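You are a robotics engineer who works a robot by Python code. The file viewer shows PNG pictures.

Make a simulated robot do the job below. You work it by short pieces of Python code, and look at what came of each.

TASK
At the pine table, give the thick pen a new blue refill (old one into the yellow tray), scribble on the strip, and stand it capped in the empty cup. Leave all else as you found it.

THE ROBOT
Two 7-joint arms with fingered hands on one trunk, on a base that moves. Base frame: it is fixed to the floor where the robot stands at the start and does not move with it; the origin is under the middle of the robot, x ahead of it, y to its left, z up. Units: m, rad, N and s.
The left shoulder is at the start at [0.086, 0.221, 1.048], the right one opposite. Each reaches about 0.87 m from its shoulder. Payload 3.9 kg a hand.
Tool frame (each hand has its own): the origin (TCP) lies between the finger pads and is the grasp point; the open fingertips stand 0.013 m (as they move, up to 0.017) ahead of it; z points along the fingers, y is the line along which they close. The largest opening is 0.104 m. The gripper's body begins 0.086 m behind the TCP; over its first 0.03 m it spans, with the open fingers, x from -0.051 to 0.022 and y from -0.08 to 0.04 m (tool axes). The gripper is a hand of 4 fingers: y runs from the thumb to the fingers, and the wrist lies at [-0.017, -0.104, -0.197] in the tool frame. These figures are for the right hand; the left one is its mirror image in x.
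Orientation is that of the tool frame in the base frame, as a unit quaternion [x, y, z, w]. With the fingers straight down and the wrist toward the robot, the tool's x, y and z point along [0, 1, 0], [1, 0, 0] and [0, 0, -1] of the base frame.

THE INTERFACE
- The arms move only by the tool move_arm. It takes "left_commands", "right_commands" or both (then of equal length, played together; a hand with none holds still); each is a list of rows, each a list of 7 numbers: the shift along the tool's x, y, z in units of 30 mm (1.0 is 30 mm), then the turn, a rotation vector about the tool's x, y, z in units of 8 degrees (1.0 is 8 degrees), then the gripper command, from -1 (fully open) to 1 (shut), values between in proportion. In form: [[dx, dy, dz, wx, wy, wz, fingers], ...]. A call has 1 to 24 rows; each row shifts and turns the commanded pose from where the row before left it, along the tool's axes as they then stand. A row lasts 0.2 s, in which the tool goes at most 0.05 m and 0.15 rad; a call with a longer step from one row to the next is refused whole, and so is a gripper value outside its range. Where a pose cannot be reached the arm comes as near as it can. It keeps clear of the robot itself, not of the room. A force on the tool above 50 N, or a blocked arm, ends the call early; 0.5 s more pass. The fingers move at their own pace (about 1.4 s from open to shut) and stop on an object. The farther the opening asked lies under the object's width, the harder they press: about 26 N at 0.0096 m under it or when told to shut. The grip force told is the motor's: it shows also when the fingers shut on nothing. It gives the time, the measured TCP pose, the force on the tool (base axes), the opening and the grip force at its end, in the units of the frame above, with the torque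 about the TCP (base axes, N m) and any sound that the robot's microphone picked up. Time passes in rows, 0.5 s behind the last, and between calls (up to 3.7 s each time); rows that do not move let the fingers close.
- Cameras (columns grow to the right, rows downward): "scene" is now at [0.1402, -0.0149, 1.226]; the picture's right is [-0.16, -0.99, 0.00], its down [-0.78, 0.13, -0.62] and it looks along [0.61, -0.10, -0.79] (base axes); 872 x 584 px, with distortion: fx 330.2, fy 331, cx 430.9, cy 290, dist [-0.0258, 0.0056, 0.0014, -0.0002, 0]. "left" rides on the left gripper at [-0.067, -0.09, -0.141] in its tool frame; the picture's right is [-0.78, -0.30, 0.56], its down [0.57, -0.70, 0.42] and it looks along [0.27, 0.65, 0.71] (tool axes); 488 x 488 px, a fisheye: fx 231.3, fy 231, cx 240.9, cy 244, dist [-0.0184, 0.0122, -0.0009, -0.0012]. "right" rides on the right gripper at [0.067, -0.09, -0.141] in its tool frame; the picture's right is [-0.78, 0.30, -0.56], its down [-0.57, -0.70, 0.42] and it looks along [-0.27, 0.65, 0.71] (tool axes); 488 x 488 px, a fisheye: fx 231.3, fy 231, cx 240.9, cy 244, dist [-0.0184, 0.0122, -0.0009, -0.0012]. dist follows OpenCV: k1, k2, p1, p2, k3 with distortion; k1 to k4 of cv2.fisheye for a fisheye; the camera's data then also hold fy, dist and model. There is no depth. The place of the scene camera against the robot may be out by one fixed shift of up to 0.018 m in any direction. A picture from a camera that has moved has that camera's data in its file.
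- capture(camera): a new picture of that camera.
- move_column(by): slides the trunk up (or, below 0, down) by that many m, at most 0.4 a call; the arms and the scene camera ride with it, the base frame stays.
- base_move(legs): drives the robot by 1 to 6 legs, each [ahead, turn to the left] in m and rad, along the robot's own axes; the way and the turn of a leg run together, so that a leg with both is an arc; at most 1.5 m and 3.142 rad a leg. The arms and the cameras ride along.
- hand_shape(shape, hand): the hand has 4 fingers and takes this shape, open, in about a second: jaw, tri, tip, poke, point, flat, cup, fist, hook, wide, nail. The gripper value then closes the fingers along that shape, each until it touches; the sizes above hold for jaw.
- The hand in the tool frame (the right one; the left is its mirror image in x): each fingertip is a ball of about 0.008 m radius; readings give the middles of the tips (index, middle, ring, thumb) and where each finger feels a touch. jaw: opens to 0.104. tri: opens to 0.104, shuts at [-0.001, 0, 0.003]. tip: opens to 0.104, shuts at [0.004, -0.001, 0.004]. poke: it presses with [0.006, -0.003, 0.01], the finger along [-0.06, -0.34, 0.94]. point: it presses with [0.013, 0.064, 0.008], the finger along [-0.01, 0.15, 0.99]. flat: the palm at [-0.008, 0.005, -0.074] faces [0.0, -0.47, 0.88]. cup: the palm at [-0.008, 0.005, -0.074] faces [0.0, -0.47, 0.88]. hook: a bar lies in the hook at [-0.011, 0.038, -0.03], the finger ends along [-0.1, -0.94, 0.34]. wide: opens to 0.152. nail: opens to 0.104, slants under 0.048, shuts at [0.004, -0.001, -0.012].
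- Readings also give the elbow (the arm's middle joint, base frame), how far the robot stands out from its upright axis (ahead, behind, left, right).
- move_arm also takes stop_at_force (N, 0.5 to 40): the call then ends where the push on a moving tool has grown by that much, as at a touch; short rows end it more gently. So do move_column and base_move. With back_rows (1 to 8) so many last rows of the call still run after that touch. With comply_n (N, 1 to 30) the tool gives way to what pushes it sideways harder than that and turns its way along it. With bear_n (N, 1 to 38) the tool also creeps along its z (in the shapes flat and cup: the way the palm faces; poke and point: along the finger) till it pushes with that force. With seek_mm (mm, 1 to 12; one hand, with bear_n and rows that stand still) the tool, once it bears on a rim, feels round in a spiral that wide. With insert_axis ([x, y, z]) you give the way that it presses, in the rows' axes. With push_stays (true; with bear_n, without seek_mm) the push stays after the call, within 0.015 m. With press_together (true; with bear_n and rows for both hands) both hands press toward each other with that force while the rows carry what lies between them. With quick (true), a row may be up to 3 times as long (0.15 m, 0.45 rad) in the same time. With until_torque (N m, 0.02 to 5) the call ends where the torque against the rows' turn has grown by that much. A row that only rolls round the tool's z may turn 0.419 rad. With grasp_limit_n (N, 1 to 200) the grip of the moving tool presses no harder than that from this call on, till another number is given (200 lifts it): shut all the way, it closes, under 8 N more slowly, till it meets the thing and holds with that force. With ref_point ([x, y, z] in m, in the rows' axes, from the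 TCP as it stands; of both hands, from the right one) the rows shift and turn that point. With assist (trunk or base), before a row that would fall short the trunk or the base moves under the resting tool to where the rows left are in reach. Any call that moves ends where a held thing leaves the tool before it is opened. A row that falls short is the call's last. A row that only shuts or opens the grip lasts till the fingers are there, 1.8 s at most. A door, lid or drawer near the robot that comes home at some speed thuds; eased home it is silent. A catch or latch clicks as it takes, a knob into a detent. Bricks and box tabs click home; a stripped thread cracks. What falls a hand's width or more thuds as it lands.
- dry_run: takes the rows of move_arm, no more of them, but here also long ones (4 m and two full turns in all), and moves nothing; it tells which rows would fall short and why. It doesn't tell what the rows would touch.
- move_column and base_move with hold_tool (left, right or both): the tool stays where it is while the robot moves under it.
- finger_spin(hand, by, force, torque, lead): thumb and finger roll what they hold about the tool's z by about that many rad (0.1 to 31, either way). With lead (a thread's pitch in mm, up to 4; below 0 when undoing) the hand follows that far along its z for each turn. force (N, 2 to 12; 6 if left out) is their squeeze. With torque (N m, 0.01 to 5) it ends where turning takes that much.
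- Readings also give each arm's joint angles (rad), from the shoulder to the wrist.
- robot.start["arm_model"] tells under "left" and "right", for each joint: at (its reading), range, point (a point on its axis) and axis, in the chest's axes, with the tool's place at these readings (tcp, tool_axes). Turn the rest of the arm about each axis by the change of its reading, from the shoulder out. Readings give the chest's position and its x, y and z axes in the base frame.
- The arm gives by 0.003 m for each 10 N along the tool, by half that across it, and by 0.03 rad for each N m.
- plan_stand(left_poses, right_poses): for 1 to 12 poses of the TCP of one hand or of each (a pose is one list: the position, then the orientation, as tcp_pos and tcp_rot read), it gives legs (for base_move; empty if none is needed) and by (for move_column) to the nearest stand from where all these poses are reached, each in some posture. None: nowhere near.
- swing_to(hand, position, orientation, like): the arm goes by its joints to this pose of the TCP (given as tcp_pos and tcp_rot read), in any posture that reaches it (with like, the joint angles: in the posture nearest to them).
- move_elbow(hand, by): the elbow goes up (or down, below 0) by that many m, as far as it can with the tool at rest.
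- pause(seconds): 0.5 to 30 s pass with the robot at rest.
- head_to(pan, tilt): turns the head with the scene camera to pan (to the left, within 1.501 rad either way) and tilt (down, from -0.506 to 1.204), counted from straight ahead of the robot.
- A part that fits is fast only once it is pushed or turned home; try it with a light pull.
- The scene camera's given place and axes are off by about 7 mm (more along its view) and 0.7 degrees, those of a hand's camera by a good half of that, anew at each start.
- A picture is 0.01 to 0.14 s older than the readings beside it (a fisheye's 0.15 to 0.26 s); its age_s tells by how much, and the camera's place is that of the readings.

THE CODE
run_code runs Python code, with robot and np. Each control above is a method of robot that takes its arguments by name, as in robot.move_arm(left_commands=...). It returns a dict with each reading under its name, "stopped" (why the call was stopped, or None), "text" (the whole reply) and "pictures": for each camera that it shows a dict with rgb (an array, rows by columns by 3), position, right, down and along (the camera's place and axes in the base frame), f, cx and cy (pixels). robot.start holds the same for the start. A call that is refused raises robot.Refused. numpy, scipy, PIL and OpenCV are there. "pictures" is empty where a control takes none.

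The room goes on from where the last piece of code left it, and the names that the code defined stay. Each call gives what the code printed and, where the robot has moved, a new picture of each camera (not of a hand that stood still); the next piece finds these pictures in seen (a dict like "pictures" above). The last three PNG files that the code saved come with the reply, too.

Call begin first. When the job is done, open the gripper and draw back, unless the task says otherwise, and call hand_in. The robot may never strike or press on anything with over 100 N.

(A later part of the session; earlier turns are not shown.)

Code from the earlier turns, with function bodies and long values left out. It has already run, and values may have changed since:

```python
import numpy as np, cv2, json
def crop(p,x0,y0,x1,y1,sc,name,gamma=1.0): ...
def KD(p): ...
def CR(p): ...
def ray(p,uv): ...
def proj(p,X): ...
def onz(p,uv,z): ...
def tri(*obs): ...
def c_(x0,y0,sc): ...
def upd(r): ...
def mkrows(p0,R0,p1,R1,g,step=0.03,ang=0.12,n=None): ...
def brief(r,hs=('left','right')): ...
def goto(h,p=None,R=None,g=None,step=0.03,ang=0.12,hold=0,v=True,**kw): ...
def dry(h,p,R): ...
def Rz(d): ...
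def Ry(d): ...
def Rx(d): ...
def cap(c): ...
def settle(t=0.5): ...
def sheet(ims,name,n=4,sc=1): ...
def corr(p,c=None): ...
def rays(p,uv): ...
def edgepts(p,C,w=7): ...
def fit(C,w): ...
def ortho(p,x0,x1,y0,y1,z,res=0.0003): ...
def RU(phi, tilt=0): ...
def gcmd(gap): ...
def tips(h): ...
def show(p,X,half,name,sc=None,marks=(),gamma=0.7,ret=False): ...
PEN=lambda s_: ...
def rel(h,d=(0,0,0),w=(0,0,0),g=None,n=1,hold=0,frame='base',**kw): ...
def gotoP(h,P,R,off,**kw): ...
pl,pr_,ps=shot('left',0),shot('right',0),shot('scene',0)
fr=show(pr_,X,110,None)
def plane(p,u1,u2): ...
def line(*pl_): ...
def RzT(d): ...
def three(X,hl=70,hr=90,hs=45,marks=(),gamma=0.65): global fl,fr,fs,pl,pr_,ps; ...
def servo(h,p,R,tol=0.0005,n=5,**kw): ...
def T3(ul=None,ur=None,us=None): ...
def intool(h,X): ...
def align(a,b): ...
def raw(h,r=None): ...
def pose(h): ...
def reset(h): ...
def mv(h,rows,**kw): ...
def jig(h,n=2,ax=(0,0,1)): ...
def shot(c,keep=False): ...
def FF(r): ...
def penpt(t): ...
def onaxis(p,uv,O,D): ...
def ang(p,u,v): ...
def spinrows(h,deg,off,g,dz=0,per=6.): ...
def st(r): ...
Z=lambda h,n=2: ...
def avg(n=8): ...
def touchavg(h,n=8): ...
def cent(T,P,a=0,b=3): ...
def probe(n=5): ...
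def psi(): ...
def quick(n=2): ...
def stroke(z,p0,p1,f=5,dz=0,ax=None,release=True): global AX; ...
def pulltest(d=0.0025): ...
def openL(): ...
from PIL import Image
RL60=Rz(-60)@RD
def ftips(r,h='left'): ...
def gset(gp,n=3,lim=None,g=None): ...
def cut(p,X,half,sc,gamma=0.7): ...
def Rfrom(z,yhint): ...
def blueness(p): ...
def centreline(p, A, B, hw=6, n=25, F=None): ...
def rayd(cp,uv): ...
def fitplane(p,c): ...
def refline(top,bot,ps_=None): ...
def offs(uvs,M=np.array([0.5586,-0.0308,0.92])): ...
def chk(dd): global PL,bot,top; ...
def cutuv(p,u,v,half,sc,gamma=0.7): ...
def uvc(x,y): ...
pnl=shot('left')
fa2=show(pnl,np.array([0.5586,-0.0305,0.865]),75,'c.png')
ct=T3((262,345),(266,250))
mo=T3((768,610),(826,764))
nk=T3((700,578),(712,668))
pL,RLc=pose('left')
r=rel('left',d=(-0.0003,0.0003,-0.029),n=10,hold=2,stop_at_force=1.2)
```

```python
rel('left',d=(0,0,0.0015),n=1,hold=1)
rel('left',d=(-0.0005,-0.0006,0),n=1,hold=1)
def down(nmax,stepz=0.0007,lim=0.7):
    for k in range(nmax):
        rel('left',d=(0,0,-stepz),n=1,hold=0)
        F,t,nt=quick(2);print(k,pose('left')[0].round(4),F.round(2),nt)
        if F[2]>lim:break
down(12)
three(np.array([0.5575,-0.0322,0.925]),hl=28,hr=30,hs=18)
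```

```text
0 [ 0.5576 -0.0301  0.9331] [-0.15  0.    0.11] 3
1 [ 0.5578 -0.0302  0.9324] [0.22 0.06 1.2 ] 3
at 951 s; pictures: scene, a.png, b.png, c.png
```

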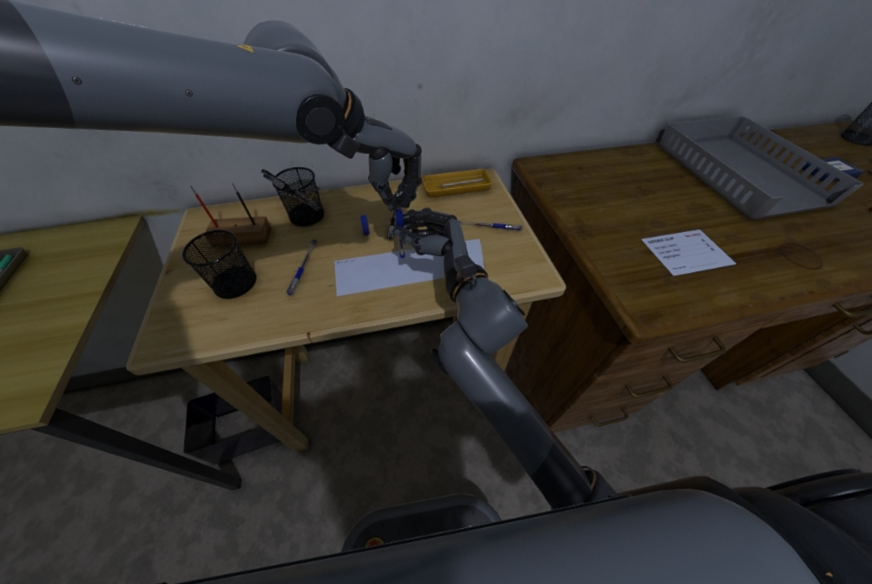

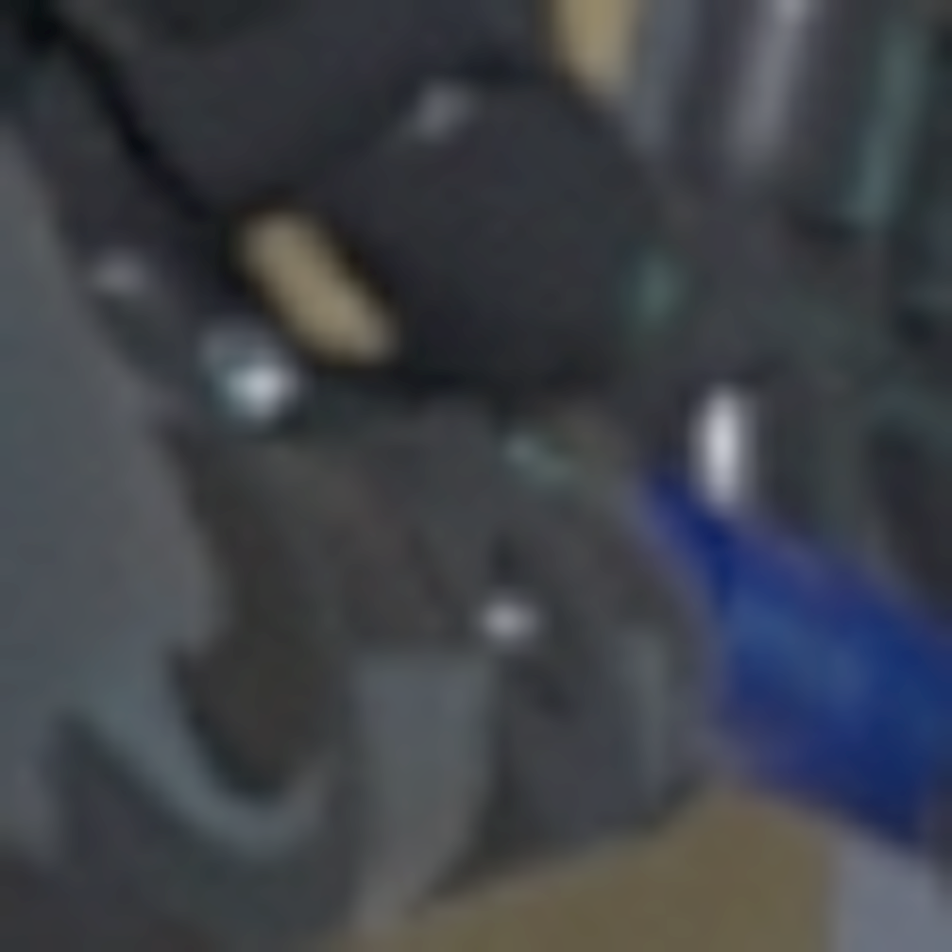

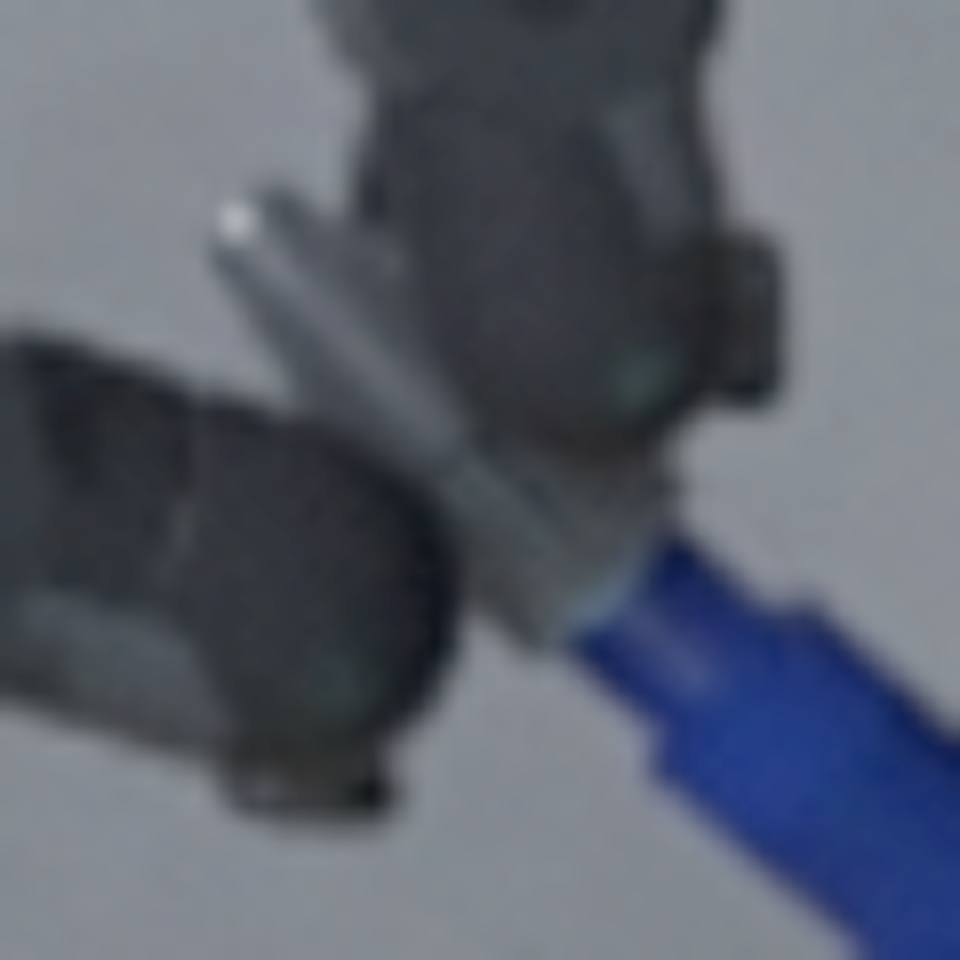

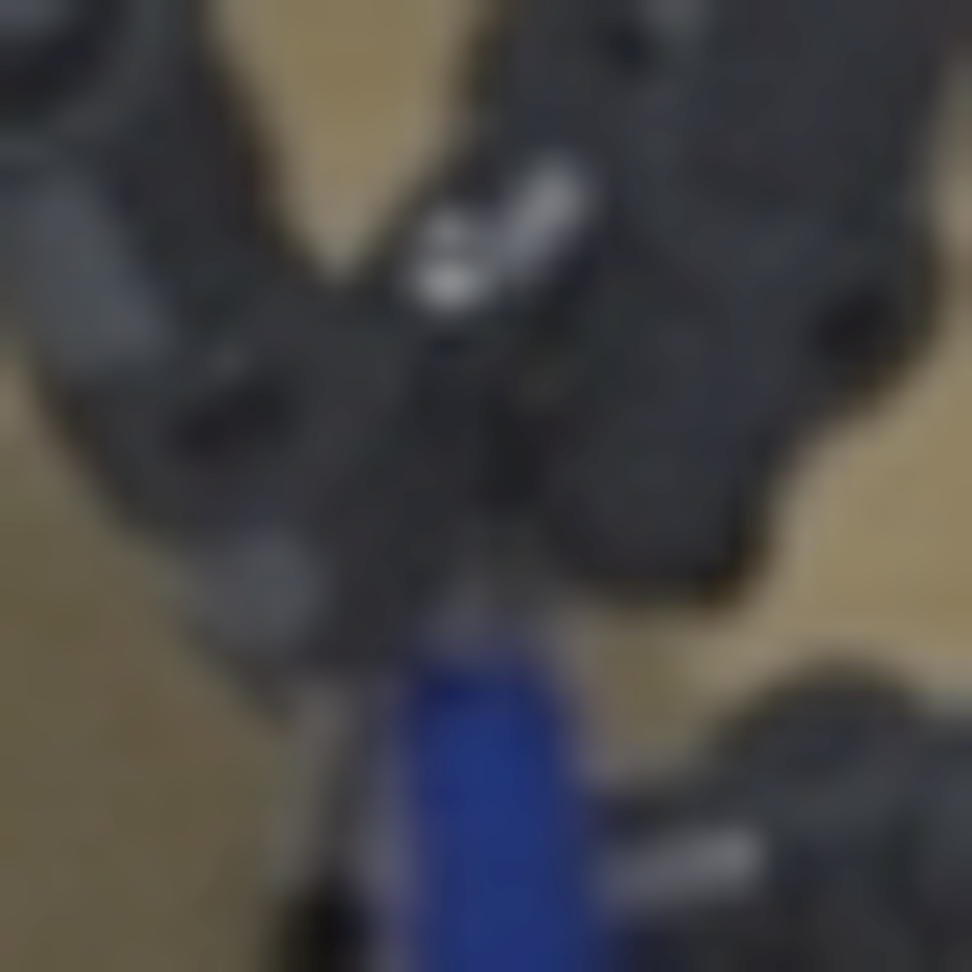

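```python
uV=np.array([0.93,0.37,0]);uS=np.array([0.37,-0.93,0])
rel('left',d=(0,0,0.0014),n=1,hold=1)
rel('left',d=-0.0002*uS,n=1,hold=0)
cur=0
for o in (-0.0008,0.0008,-0.0016,0.0016):
    rel('left',d=(o-cur)*uV,n=1,hold=1);cur=o
    F0,_,_=quick(2)
    rel('left',d=(0,0,-0.0015),n=2,hold=0)
    F,t,nt=quick(3);print(o,F0.round(2),pose('left')[0].round(4),F.round(2),nt)
    if F[2]<0.4: print('free');break
    rel('left',d=(0,0,0.0015),n=1,hold=1)
three(np.array([0.5575,-0.0322,0.925]),hl=28,hr=30,hs=18)
```

```text
-0.0008 [-0.04 -0.15  0.03] [ 0.5567 -0.03    0.9322] [ 0.14 -0.12  0.95] 3
0.0008 [-0.02  0.11  0.16] [ 0.5581 -0.0296  0.9325] [-0.23 -0.01  1.19] 3
-0.0016 [0.59 0.07 0.19] [ 0.5557 -0.0306  0.9322] [0.41 0.21 0.13] 3
free
at 964 s; pictures: scene, a.png, b.png, c.png
```

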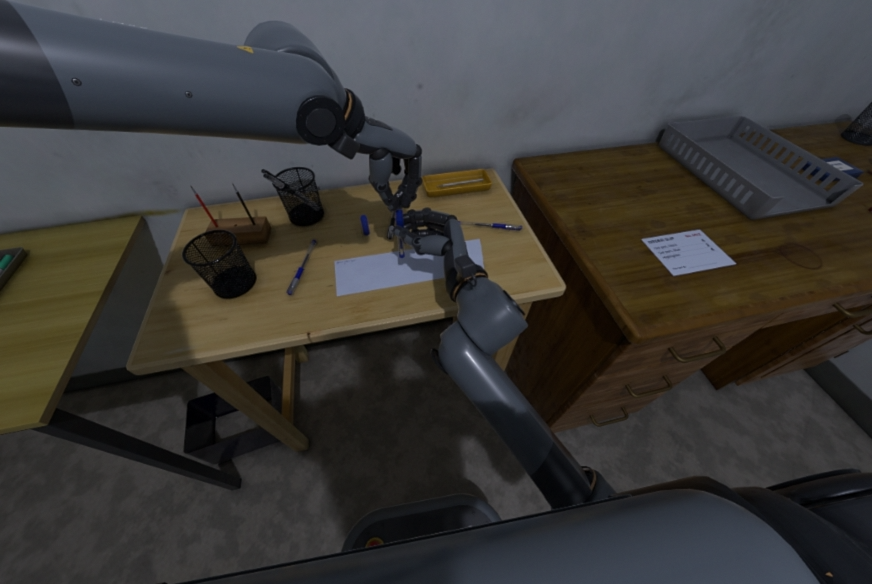

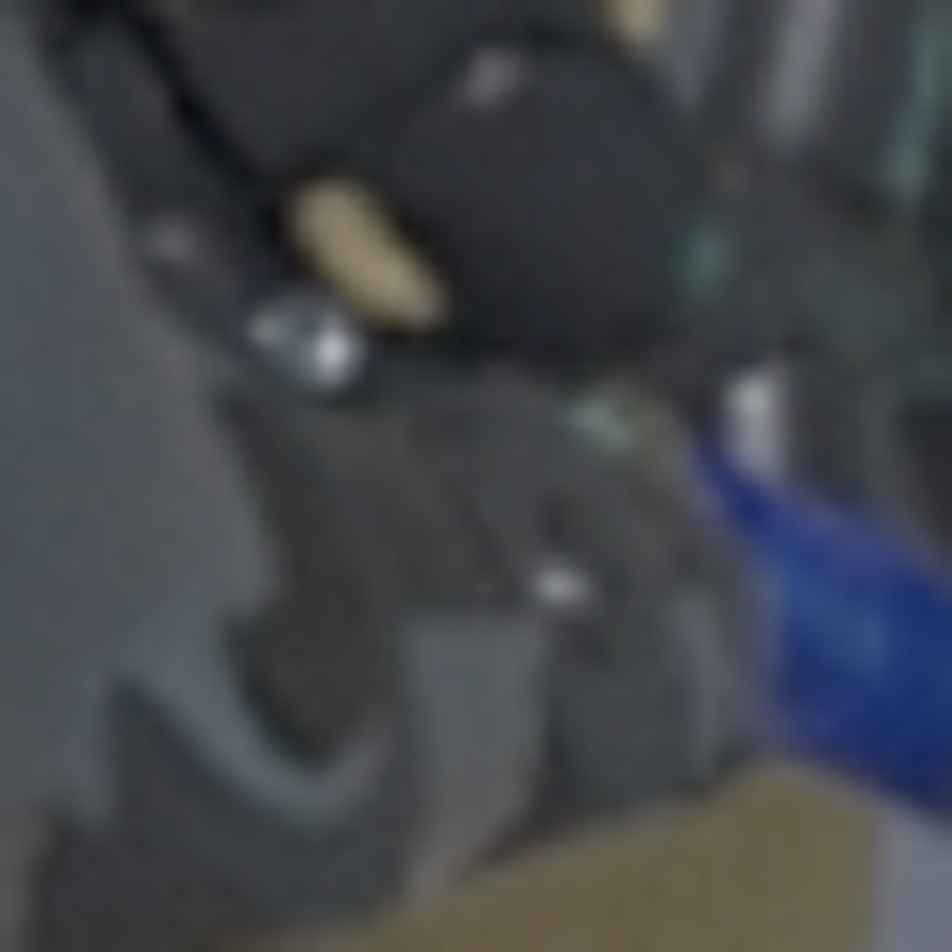

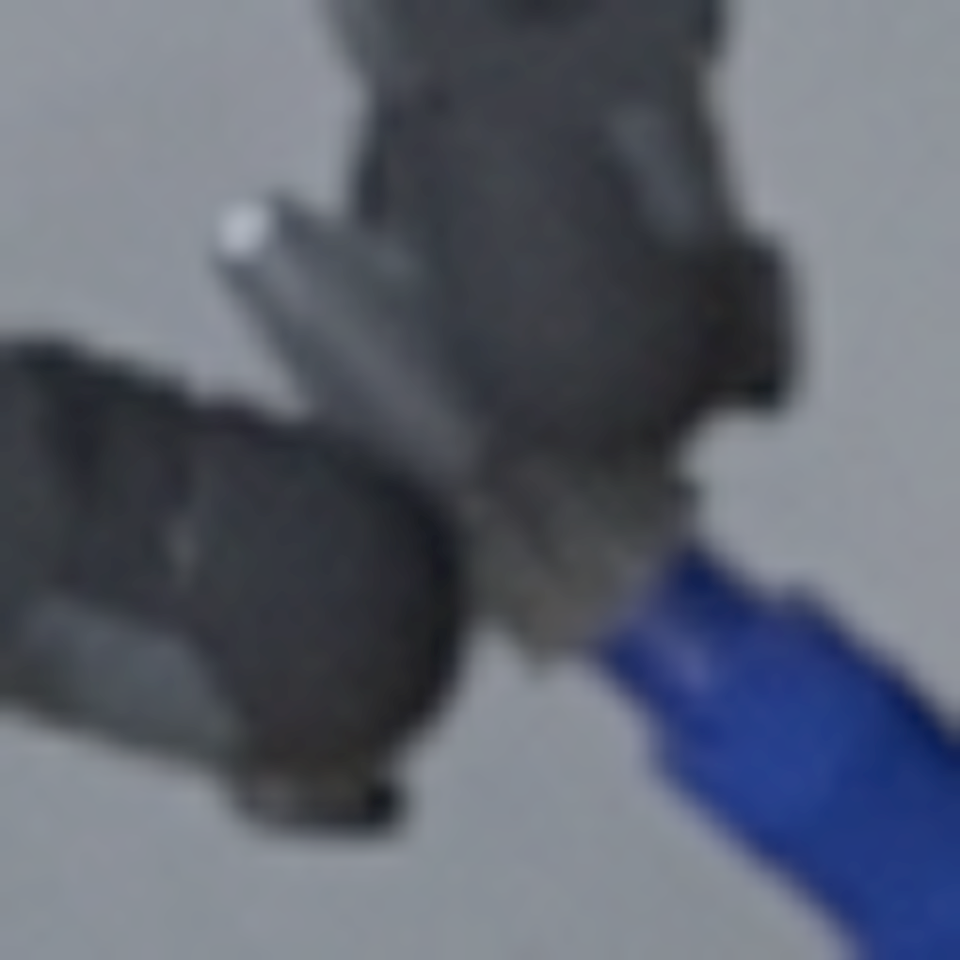

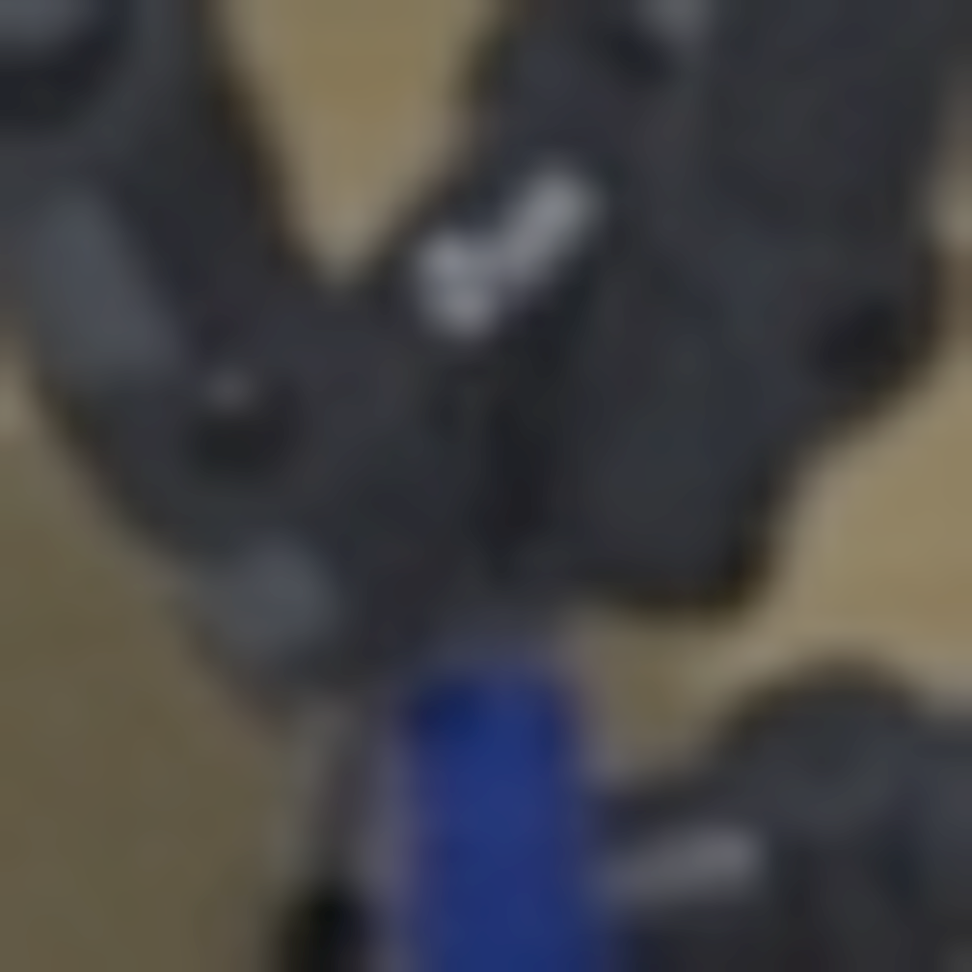

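```python
rel('left',d=(0,0,-0.0007),n=1,hold=0);print(quick(2))
rel('left',d=0.0006*uV,n=1,hold=0);print(quick(2))
down(8,0.0006)
three(np.array([0.5575,-0.0322,0.925]),hl=28,hr=30,hs=18)
```

```text
(array([0.15  , 0.1275, 0.1775]), np.float64(0.0125), 3)
(array([0.34  , 0.2075, 0.23  ]), np.float64(0.0025000000000000005), 3)
0 [ 0.5567 -0.0304  0.9311] [0.32 0.14 0.22] 3
1 [ 0.5569 -0.0304  0.9307] [0.15 0.14 0.12] 3
2 [ 0.5569 -0.0306  0.9301] [ 0.02  0.34 -0.34] 3
3 [ 0.5568 -0.0307  0.9296] [-0.24  0.24 -0.71] 3
4 [ 0.5568 -0.0305  0.9289] [0.3  0.15 0.72] 3
at 974 s; pictures: scene, left, a.png, b.png, c.png
```

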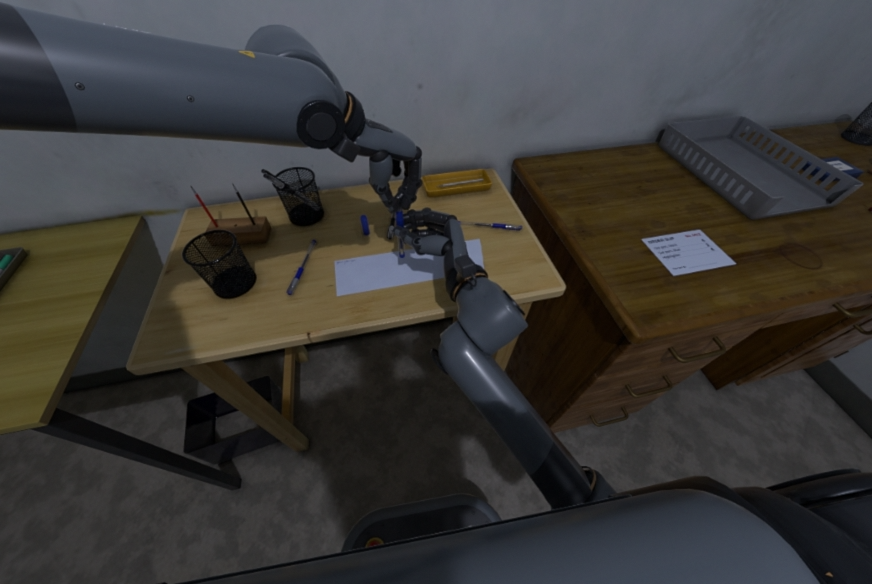

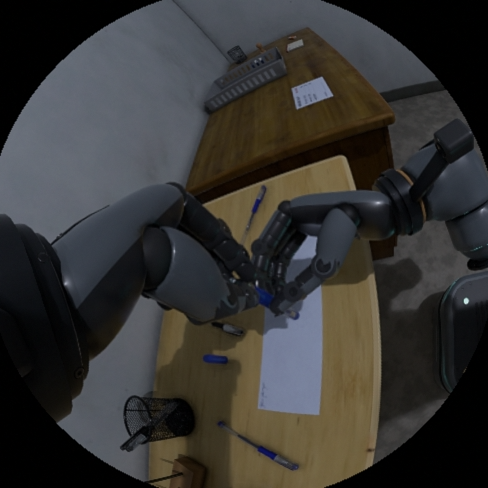

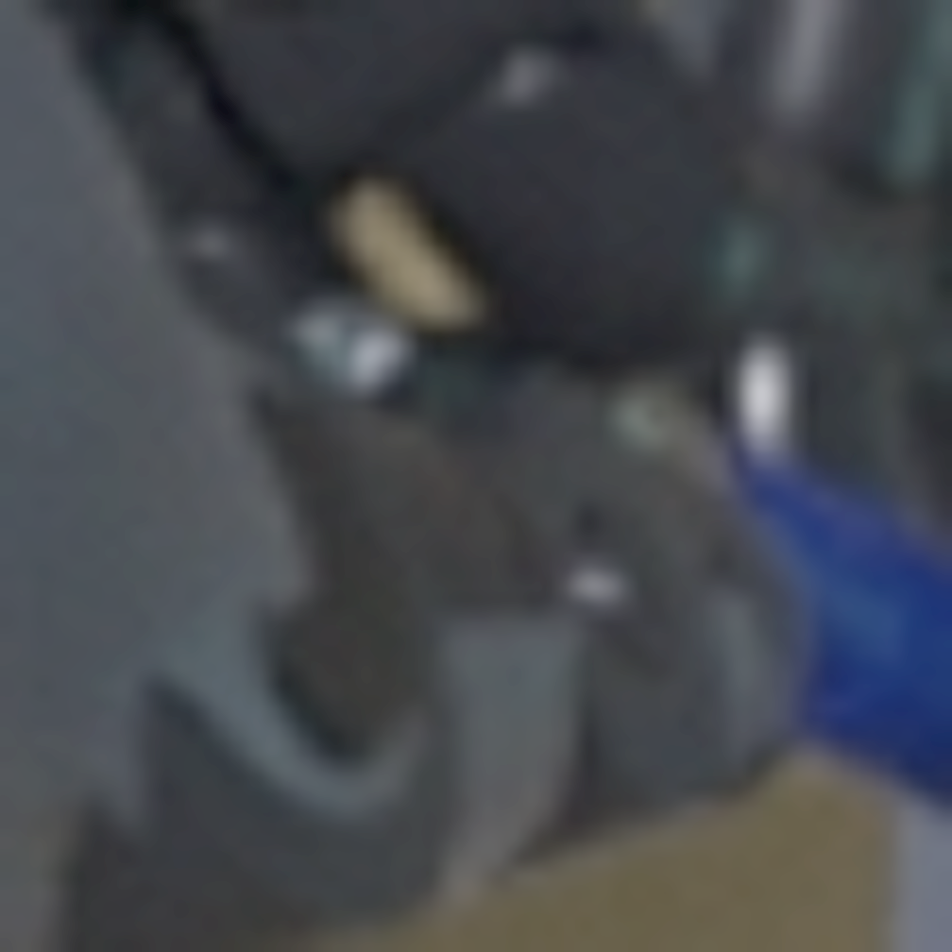

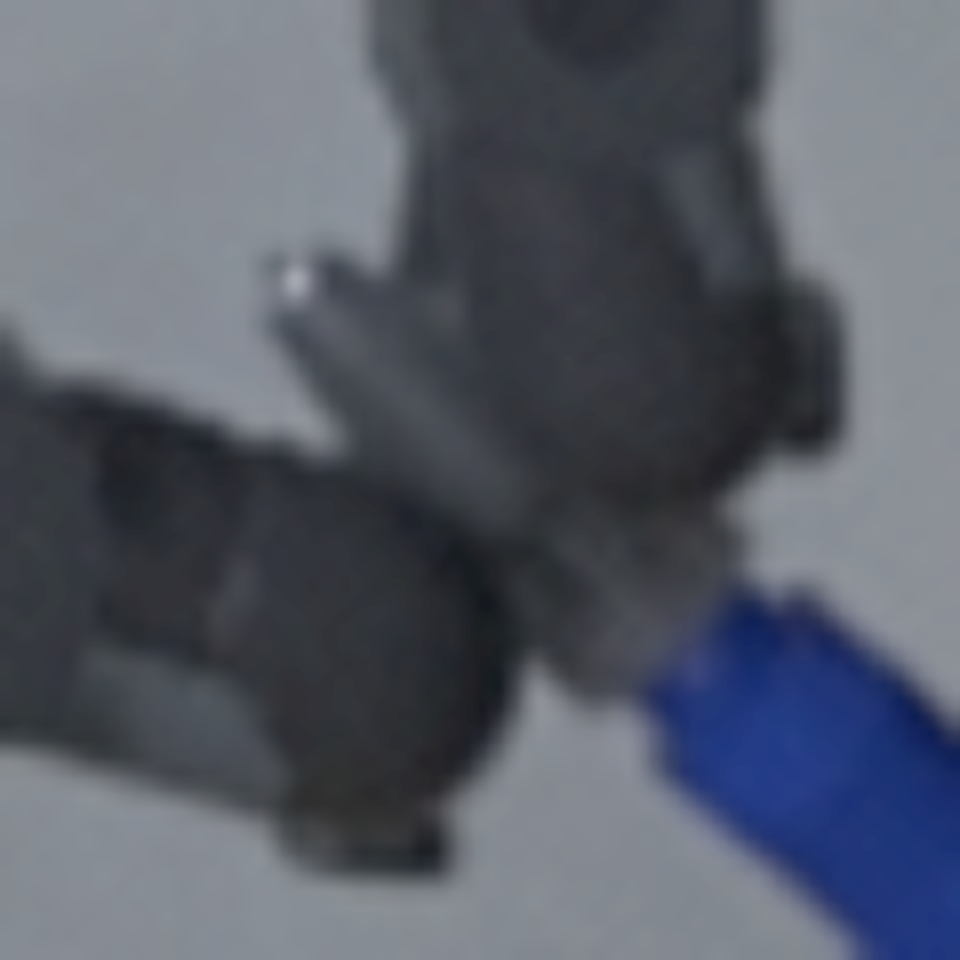

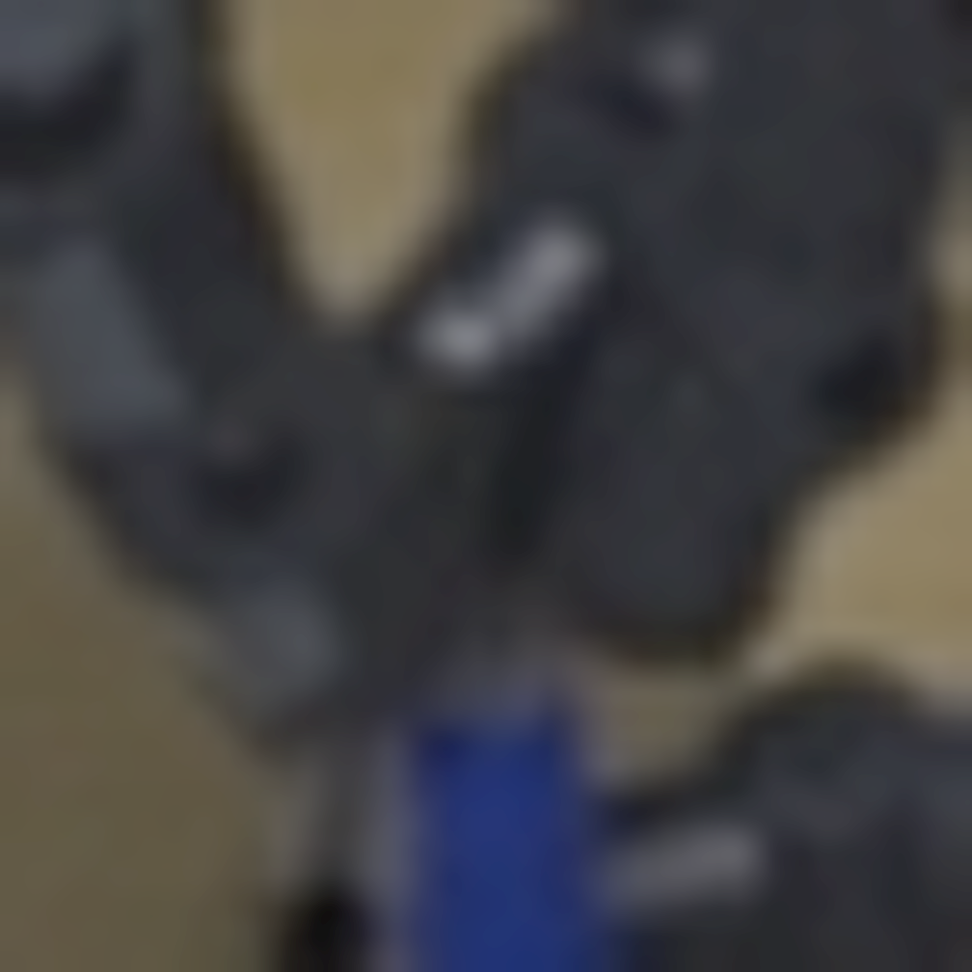

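```python
offC=np.array([0.002,0.0015,0.0])
pL,RLc=pose('left');AX=(pL+RLc@offC)[:2]+np.array([0.0003,0.0003]);print(AX,psi())
import dis
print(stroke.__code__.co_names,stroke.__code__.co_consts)
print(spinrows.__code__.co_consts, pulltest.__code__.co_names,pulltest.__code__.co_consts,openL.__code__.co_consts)
r=mv('left',spinrows('left',50,offC,1,dz=0.0002)+Z('left',2));brief(r,('left',));print(quick(3),psi())
three(np.array([0.5575,-0.0322,0.925]),hl=28,hr=30,hs=18)
```

```text
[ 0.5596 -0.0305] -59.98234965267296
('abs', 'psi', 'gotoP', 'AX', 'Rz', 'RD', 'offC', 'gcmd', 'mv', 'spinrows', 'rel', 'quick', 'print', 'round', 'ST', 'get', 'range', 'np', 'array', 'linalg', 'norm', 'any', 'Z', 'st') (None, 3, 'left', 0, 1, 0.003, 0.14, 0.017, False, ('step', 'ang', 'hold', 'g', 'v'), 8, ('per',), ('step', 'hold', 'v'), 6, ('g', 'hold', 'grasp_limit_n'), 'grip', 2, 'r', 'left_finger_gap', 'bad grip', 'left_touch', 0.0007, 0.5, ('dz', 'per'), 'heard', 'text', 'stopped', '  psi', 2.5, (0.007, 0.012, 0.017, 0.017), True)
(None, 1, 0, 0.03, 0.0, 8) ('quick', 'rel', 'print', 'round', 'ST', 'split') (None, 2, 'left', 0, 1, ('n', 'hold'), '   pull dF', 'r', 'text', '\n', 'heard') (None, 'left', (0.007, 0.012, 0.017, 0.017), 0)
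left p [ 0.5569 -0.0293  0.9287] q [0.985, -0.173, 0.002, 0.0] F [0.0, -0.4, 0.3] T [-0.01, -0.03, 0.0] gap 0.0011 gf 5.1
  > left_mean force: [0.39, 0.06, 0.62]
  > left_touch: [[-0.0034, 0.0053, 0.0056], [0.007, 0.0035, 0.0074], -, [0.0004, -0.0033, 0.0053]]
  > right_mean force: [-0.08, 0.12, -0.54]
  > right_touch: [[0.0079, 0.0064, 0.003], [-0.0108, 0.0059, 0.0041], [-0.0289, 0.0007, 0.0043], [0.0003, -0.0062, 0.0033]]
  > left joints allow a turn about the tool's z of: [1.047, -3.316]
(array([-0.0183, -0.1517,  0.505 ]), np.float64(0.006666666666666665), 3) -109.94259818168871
at 978 s; pictures: scene, left, a.png, b.png, c.png
```

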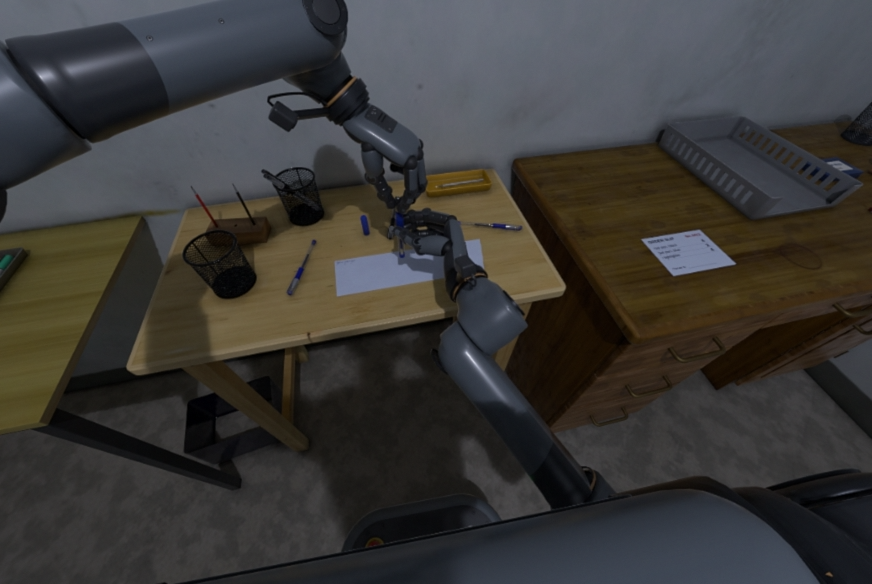

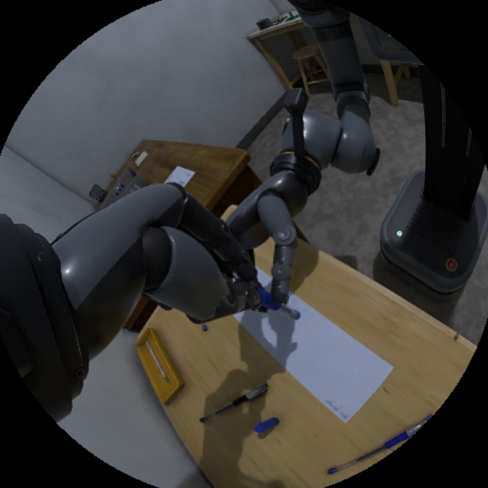

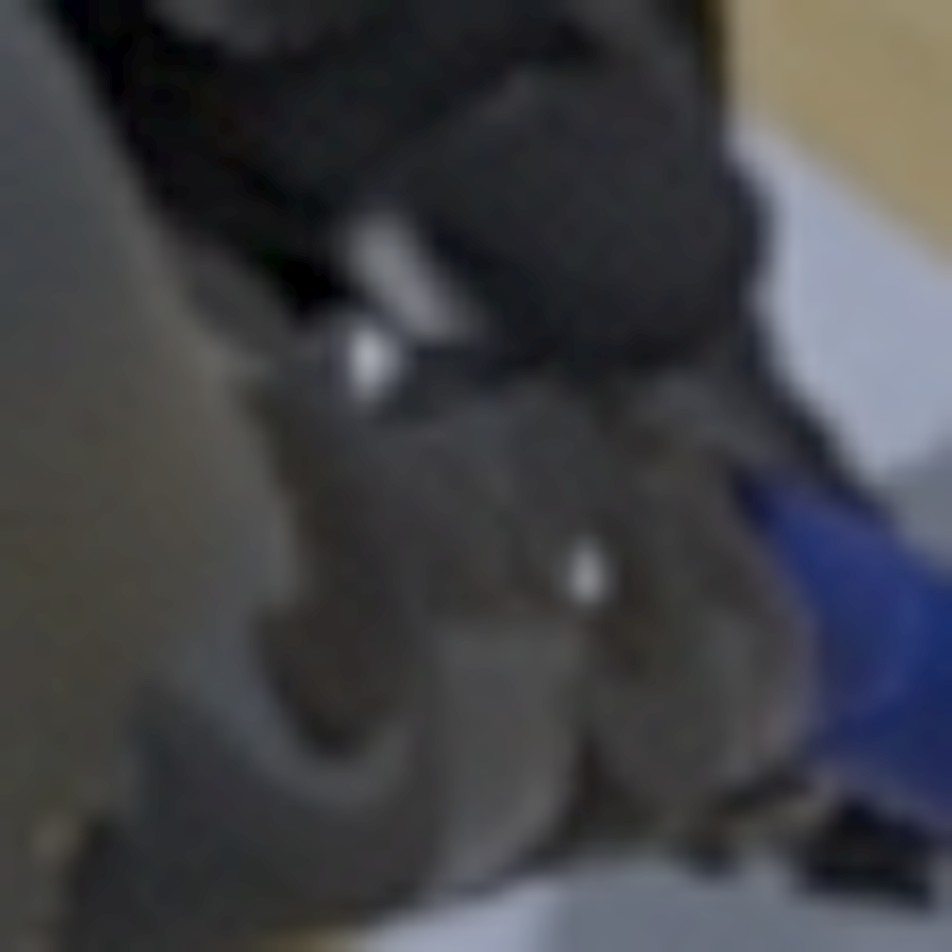

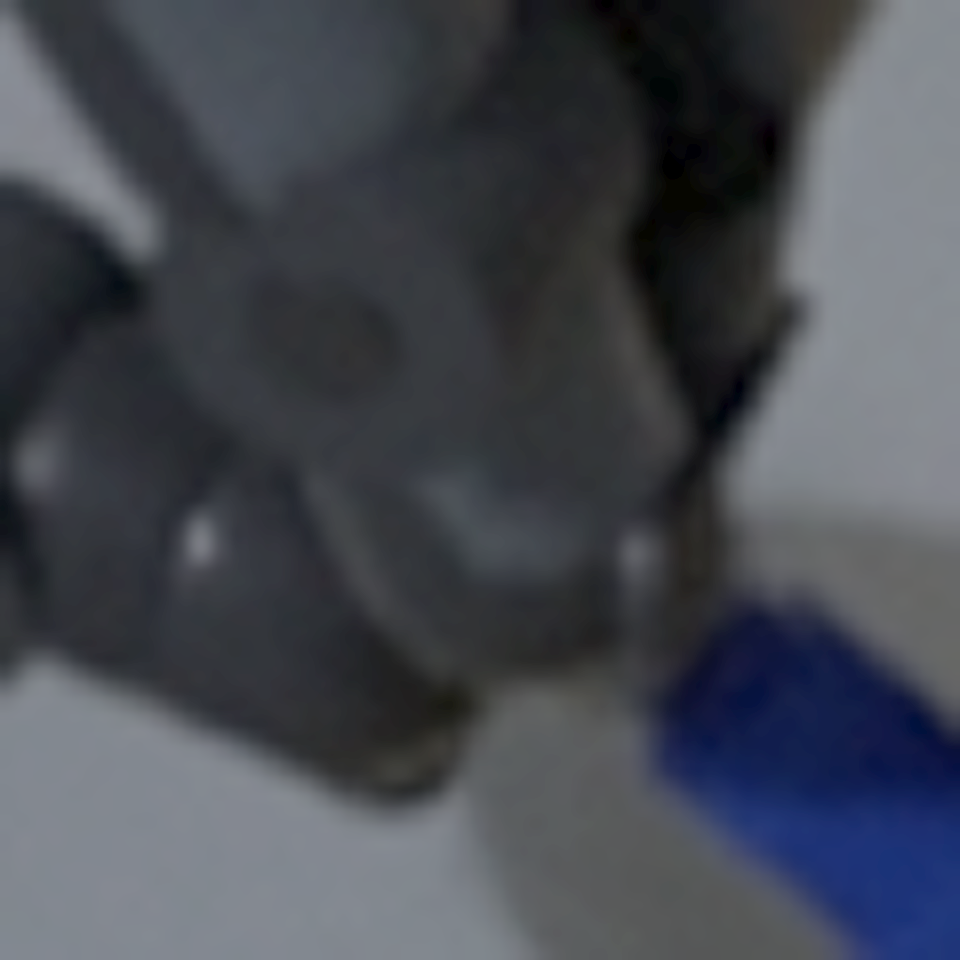

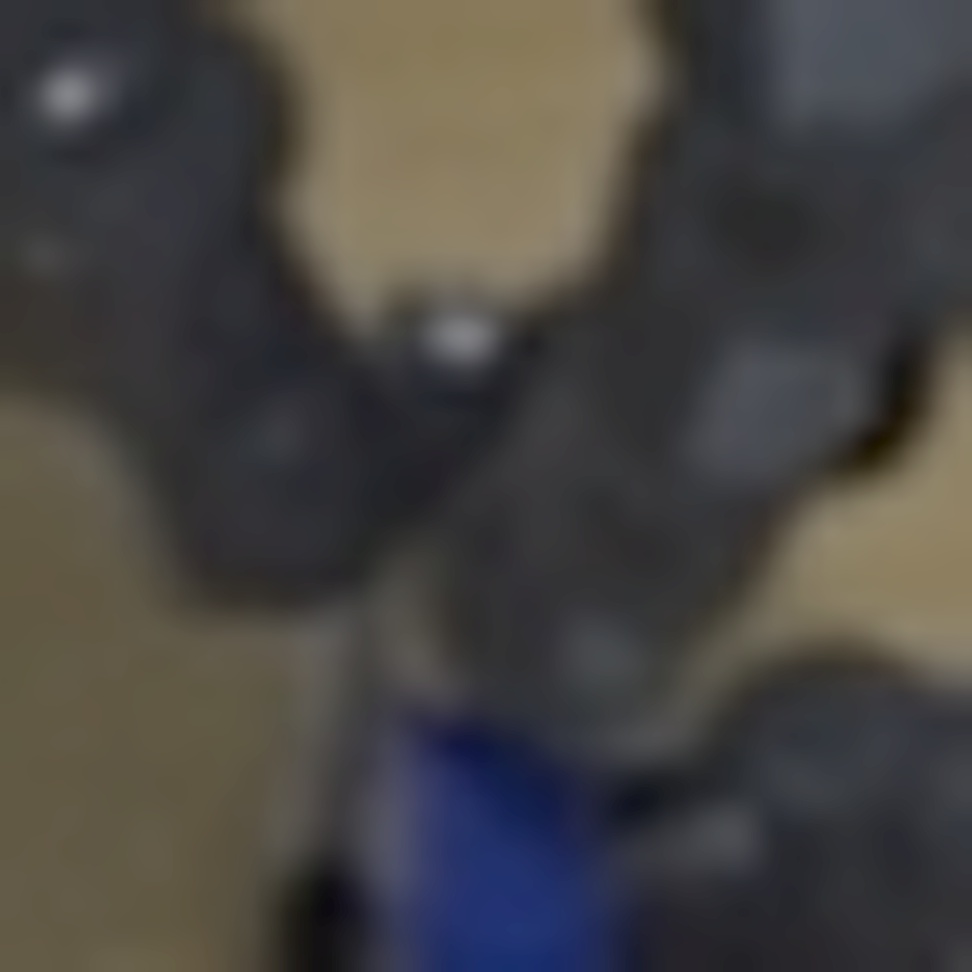

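```python
pulltest(0.0016)
print(quick(2))
openL()
gotoP('left',np.array([AX[0],AX[1],0.9285]),RL60,offC,step=0.003,ang=0.14,hold=1,g=gcmd(0.017),v=False)
GAP=[shot('right')]
three(np.array([0.5575,-0.0322,0.925]),hl=28,hr=30,hs=18)
```

```text
pull dF -1.31 [-0.26  0.08 -0.66] 3 []
(array([-0.2   ,  0.11  , -0.4375]), np.float64(0.0024999999999999996), 3)
at 986 s; pictures: scene, left, a.png, b.png, c.png
```

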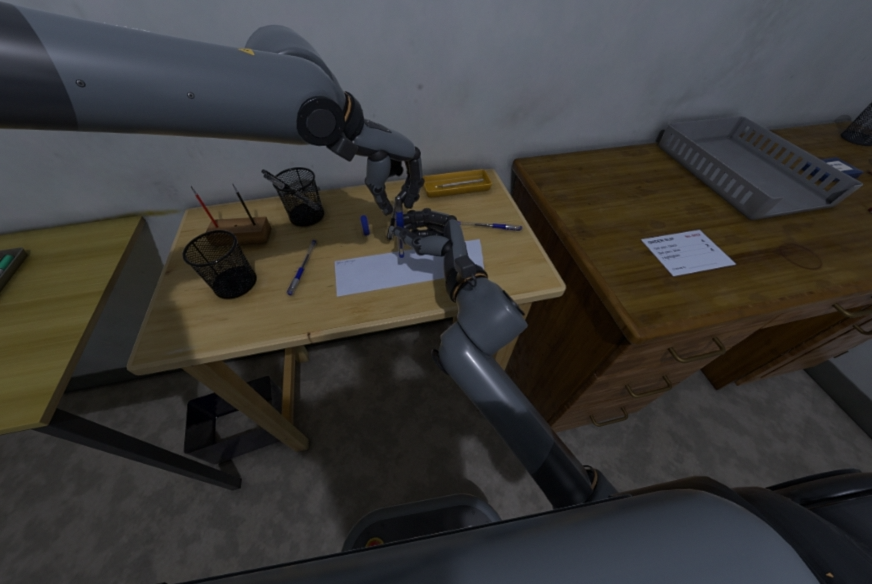

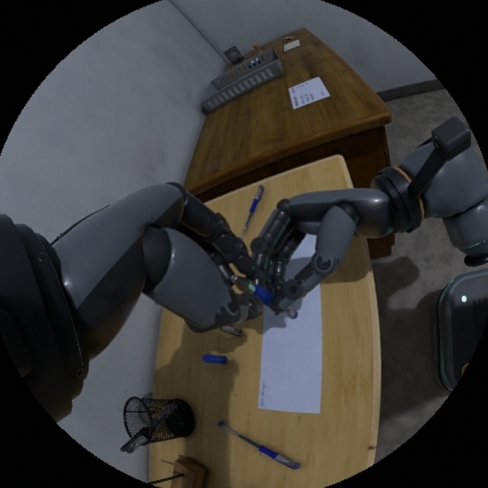

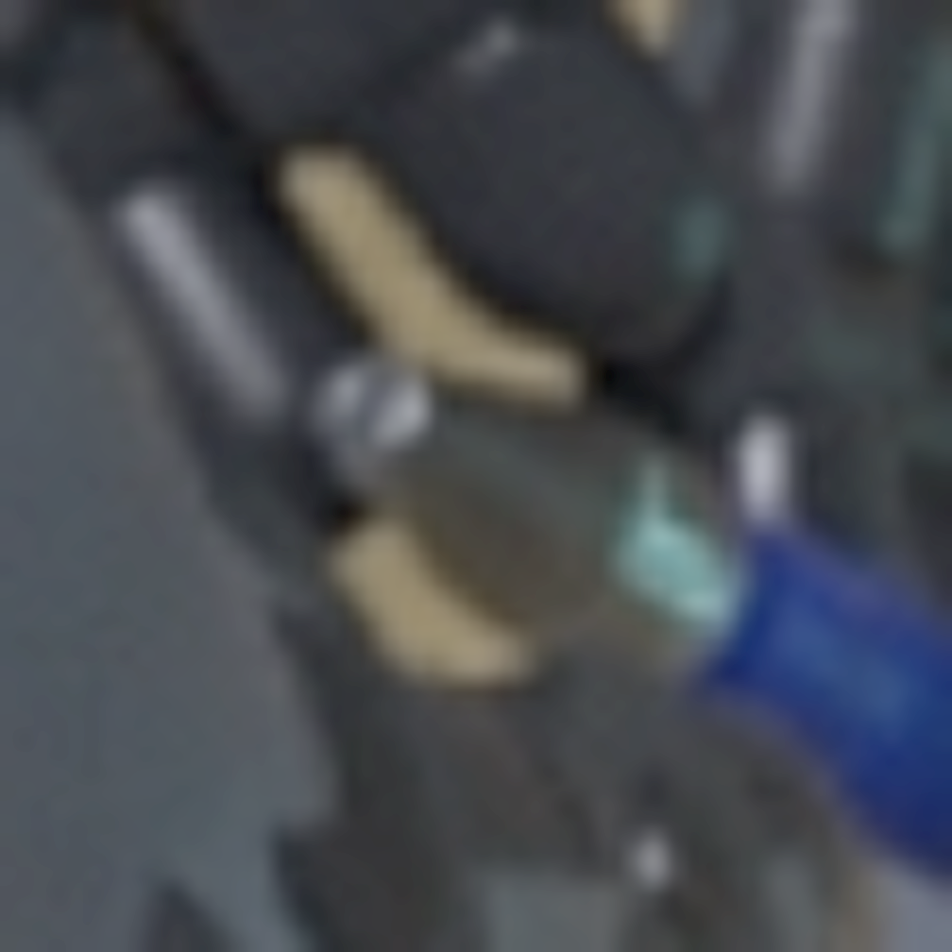

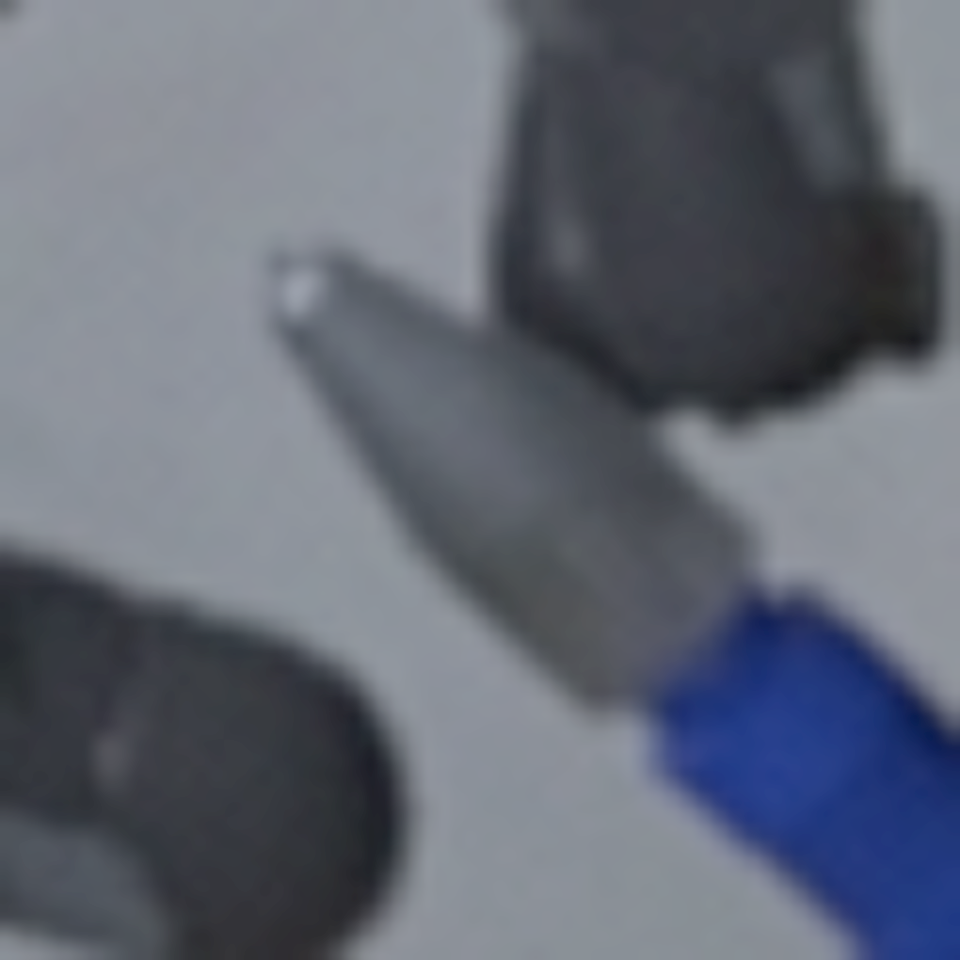

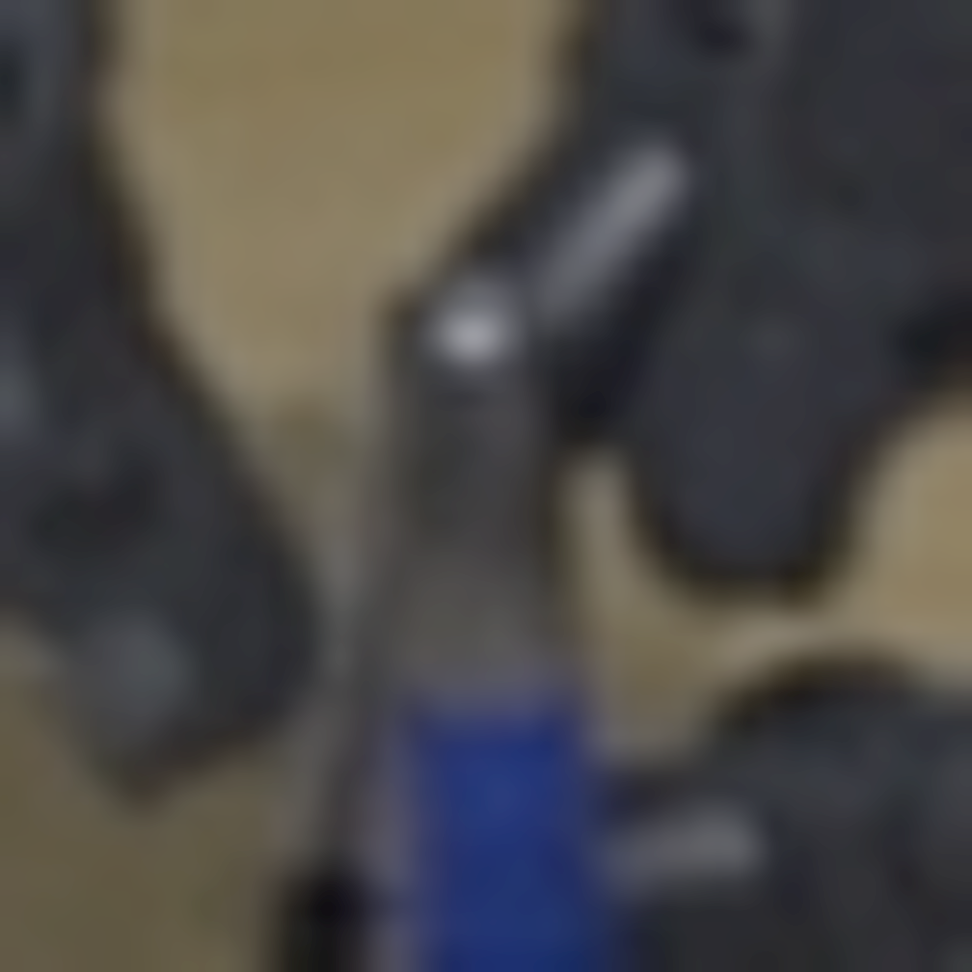

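```python
zS=0.9272
for k in range(3):
    print('stroke',k,stroke(zS,10,-110,f=5,dz=-0.0004));zS-=0.0004
gotoP('left',np.array([AX[0],AX[1],zS]),RL60,offC,step=0.003,ang=0.14,hold=1,g=gcmd(0.017),v=False)
GAP.append(shot('right'))
Image.fromarray(np.hstack([cutuv(p_,197,256,25,14) for p_ in GAP[-2:]])).save('a.png')
```

```text
grip [-0.98 -0.47 -0.06] -0.002 3 0.0015
  psi -30 [-0.43 -0.37  0.28] -0.008 3 0.0021
  psi -70 [-0.37  0.04  0.25] -0.025 3 0.0021
  psi -110 [-0.44  0.01  0.86] 0.002 3 0.0019
stroke 0 True
grip [-0.02 -0.77  0.24] 0.002 3 0.0025
  psi -30 [-0.51 -1.03  1.48] -0.005 3 0.0002
  psi -70 [-0.71 -0.71  0.97] 0.015 3 0.0017
  psi -110 [-0.81  0.02  1.63] 0.015 3 0.0004
stroke 1 True
grip [-0.55 -0.97  0.58] -0.012 3 0.0
  psi -30 [-0.52 -0.7   0.28] -0.015 3 0.0
  psi -70 [ 0.17 -0.42 -0.31] -0.005 3 0.0
  psi -110 [ 0.45 -0.17  0.26] -0.002 3 0.0
stroke 2 True
at 1044 s; pictures: scene, a.png
```

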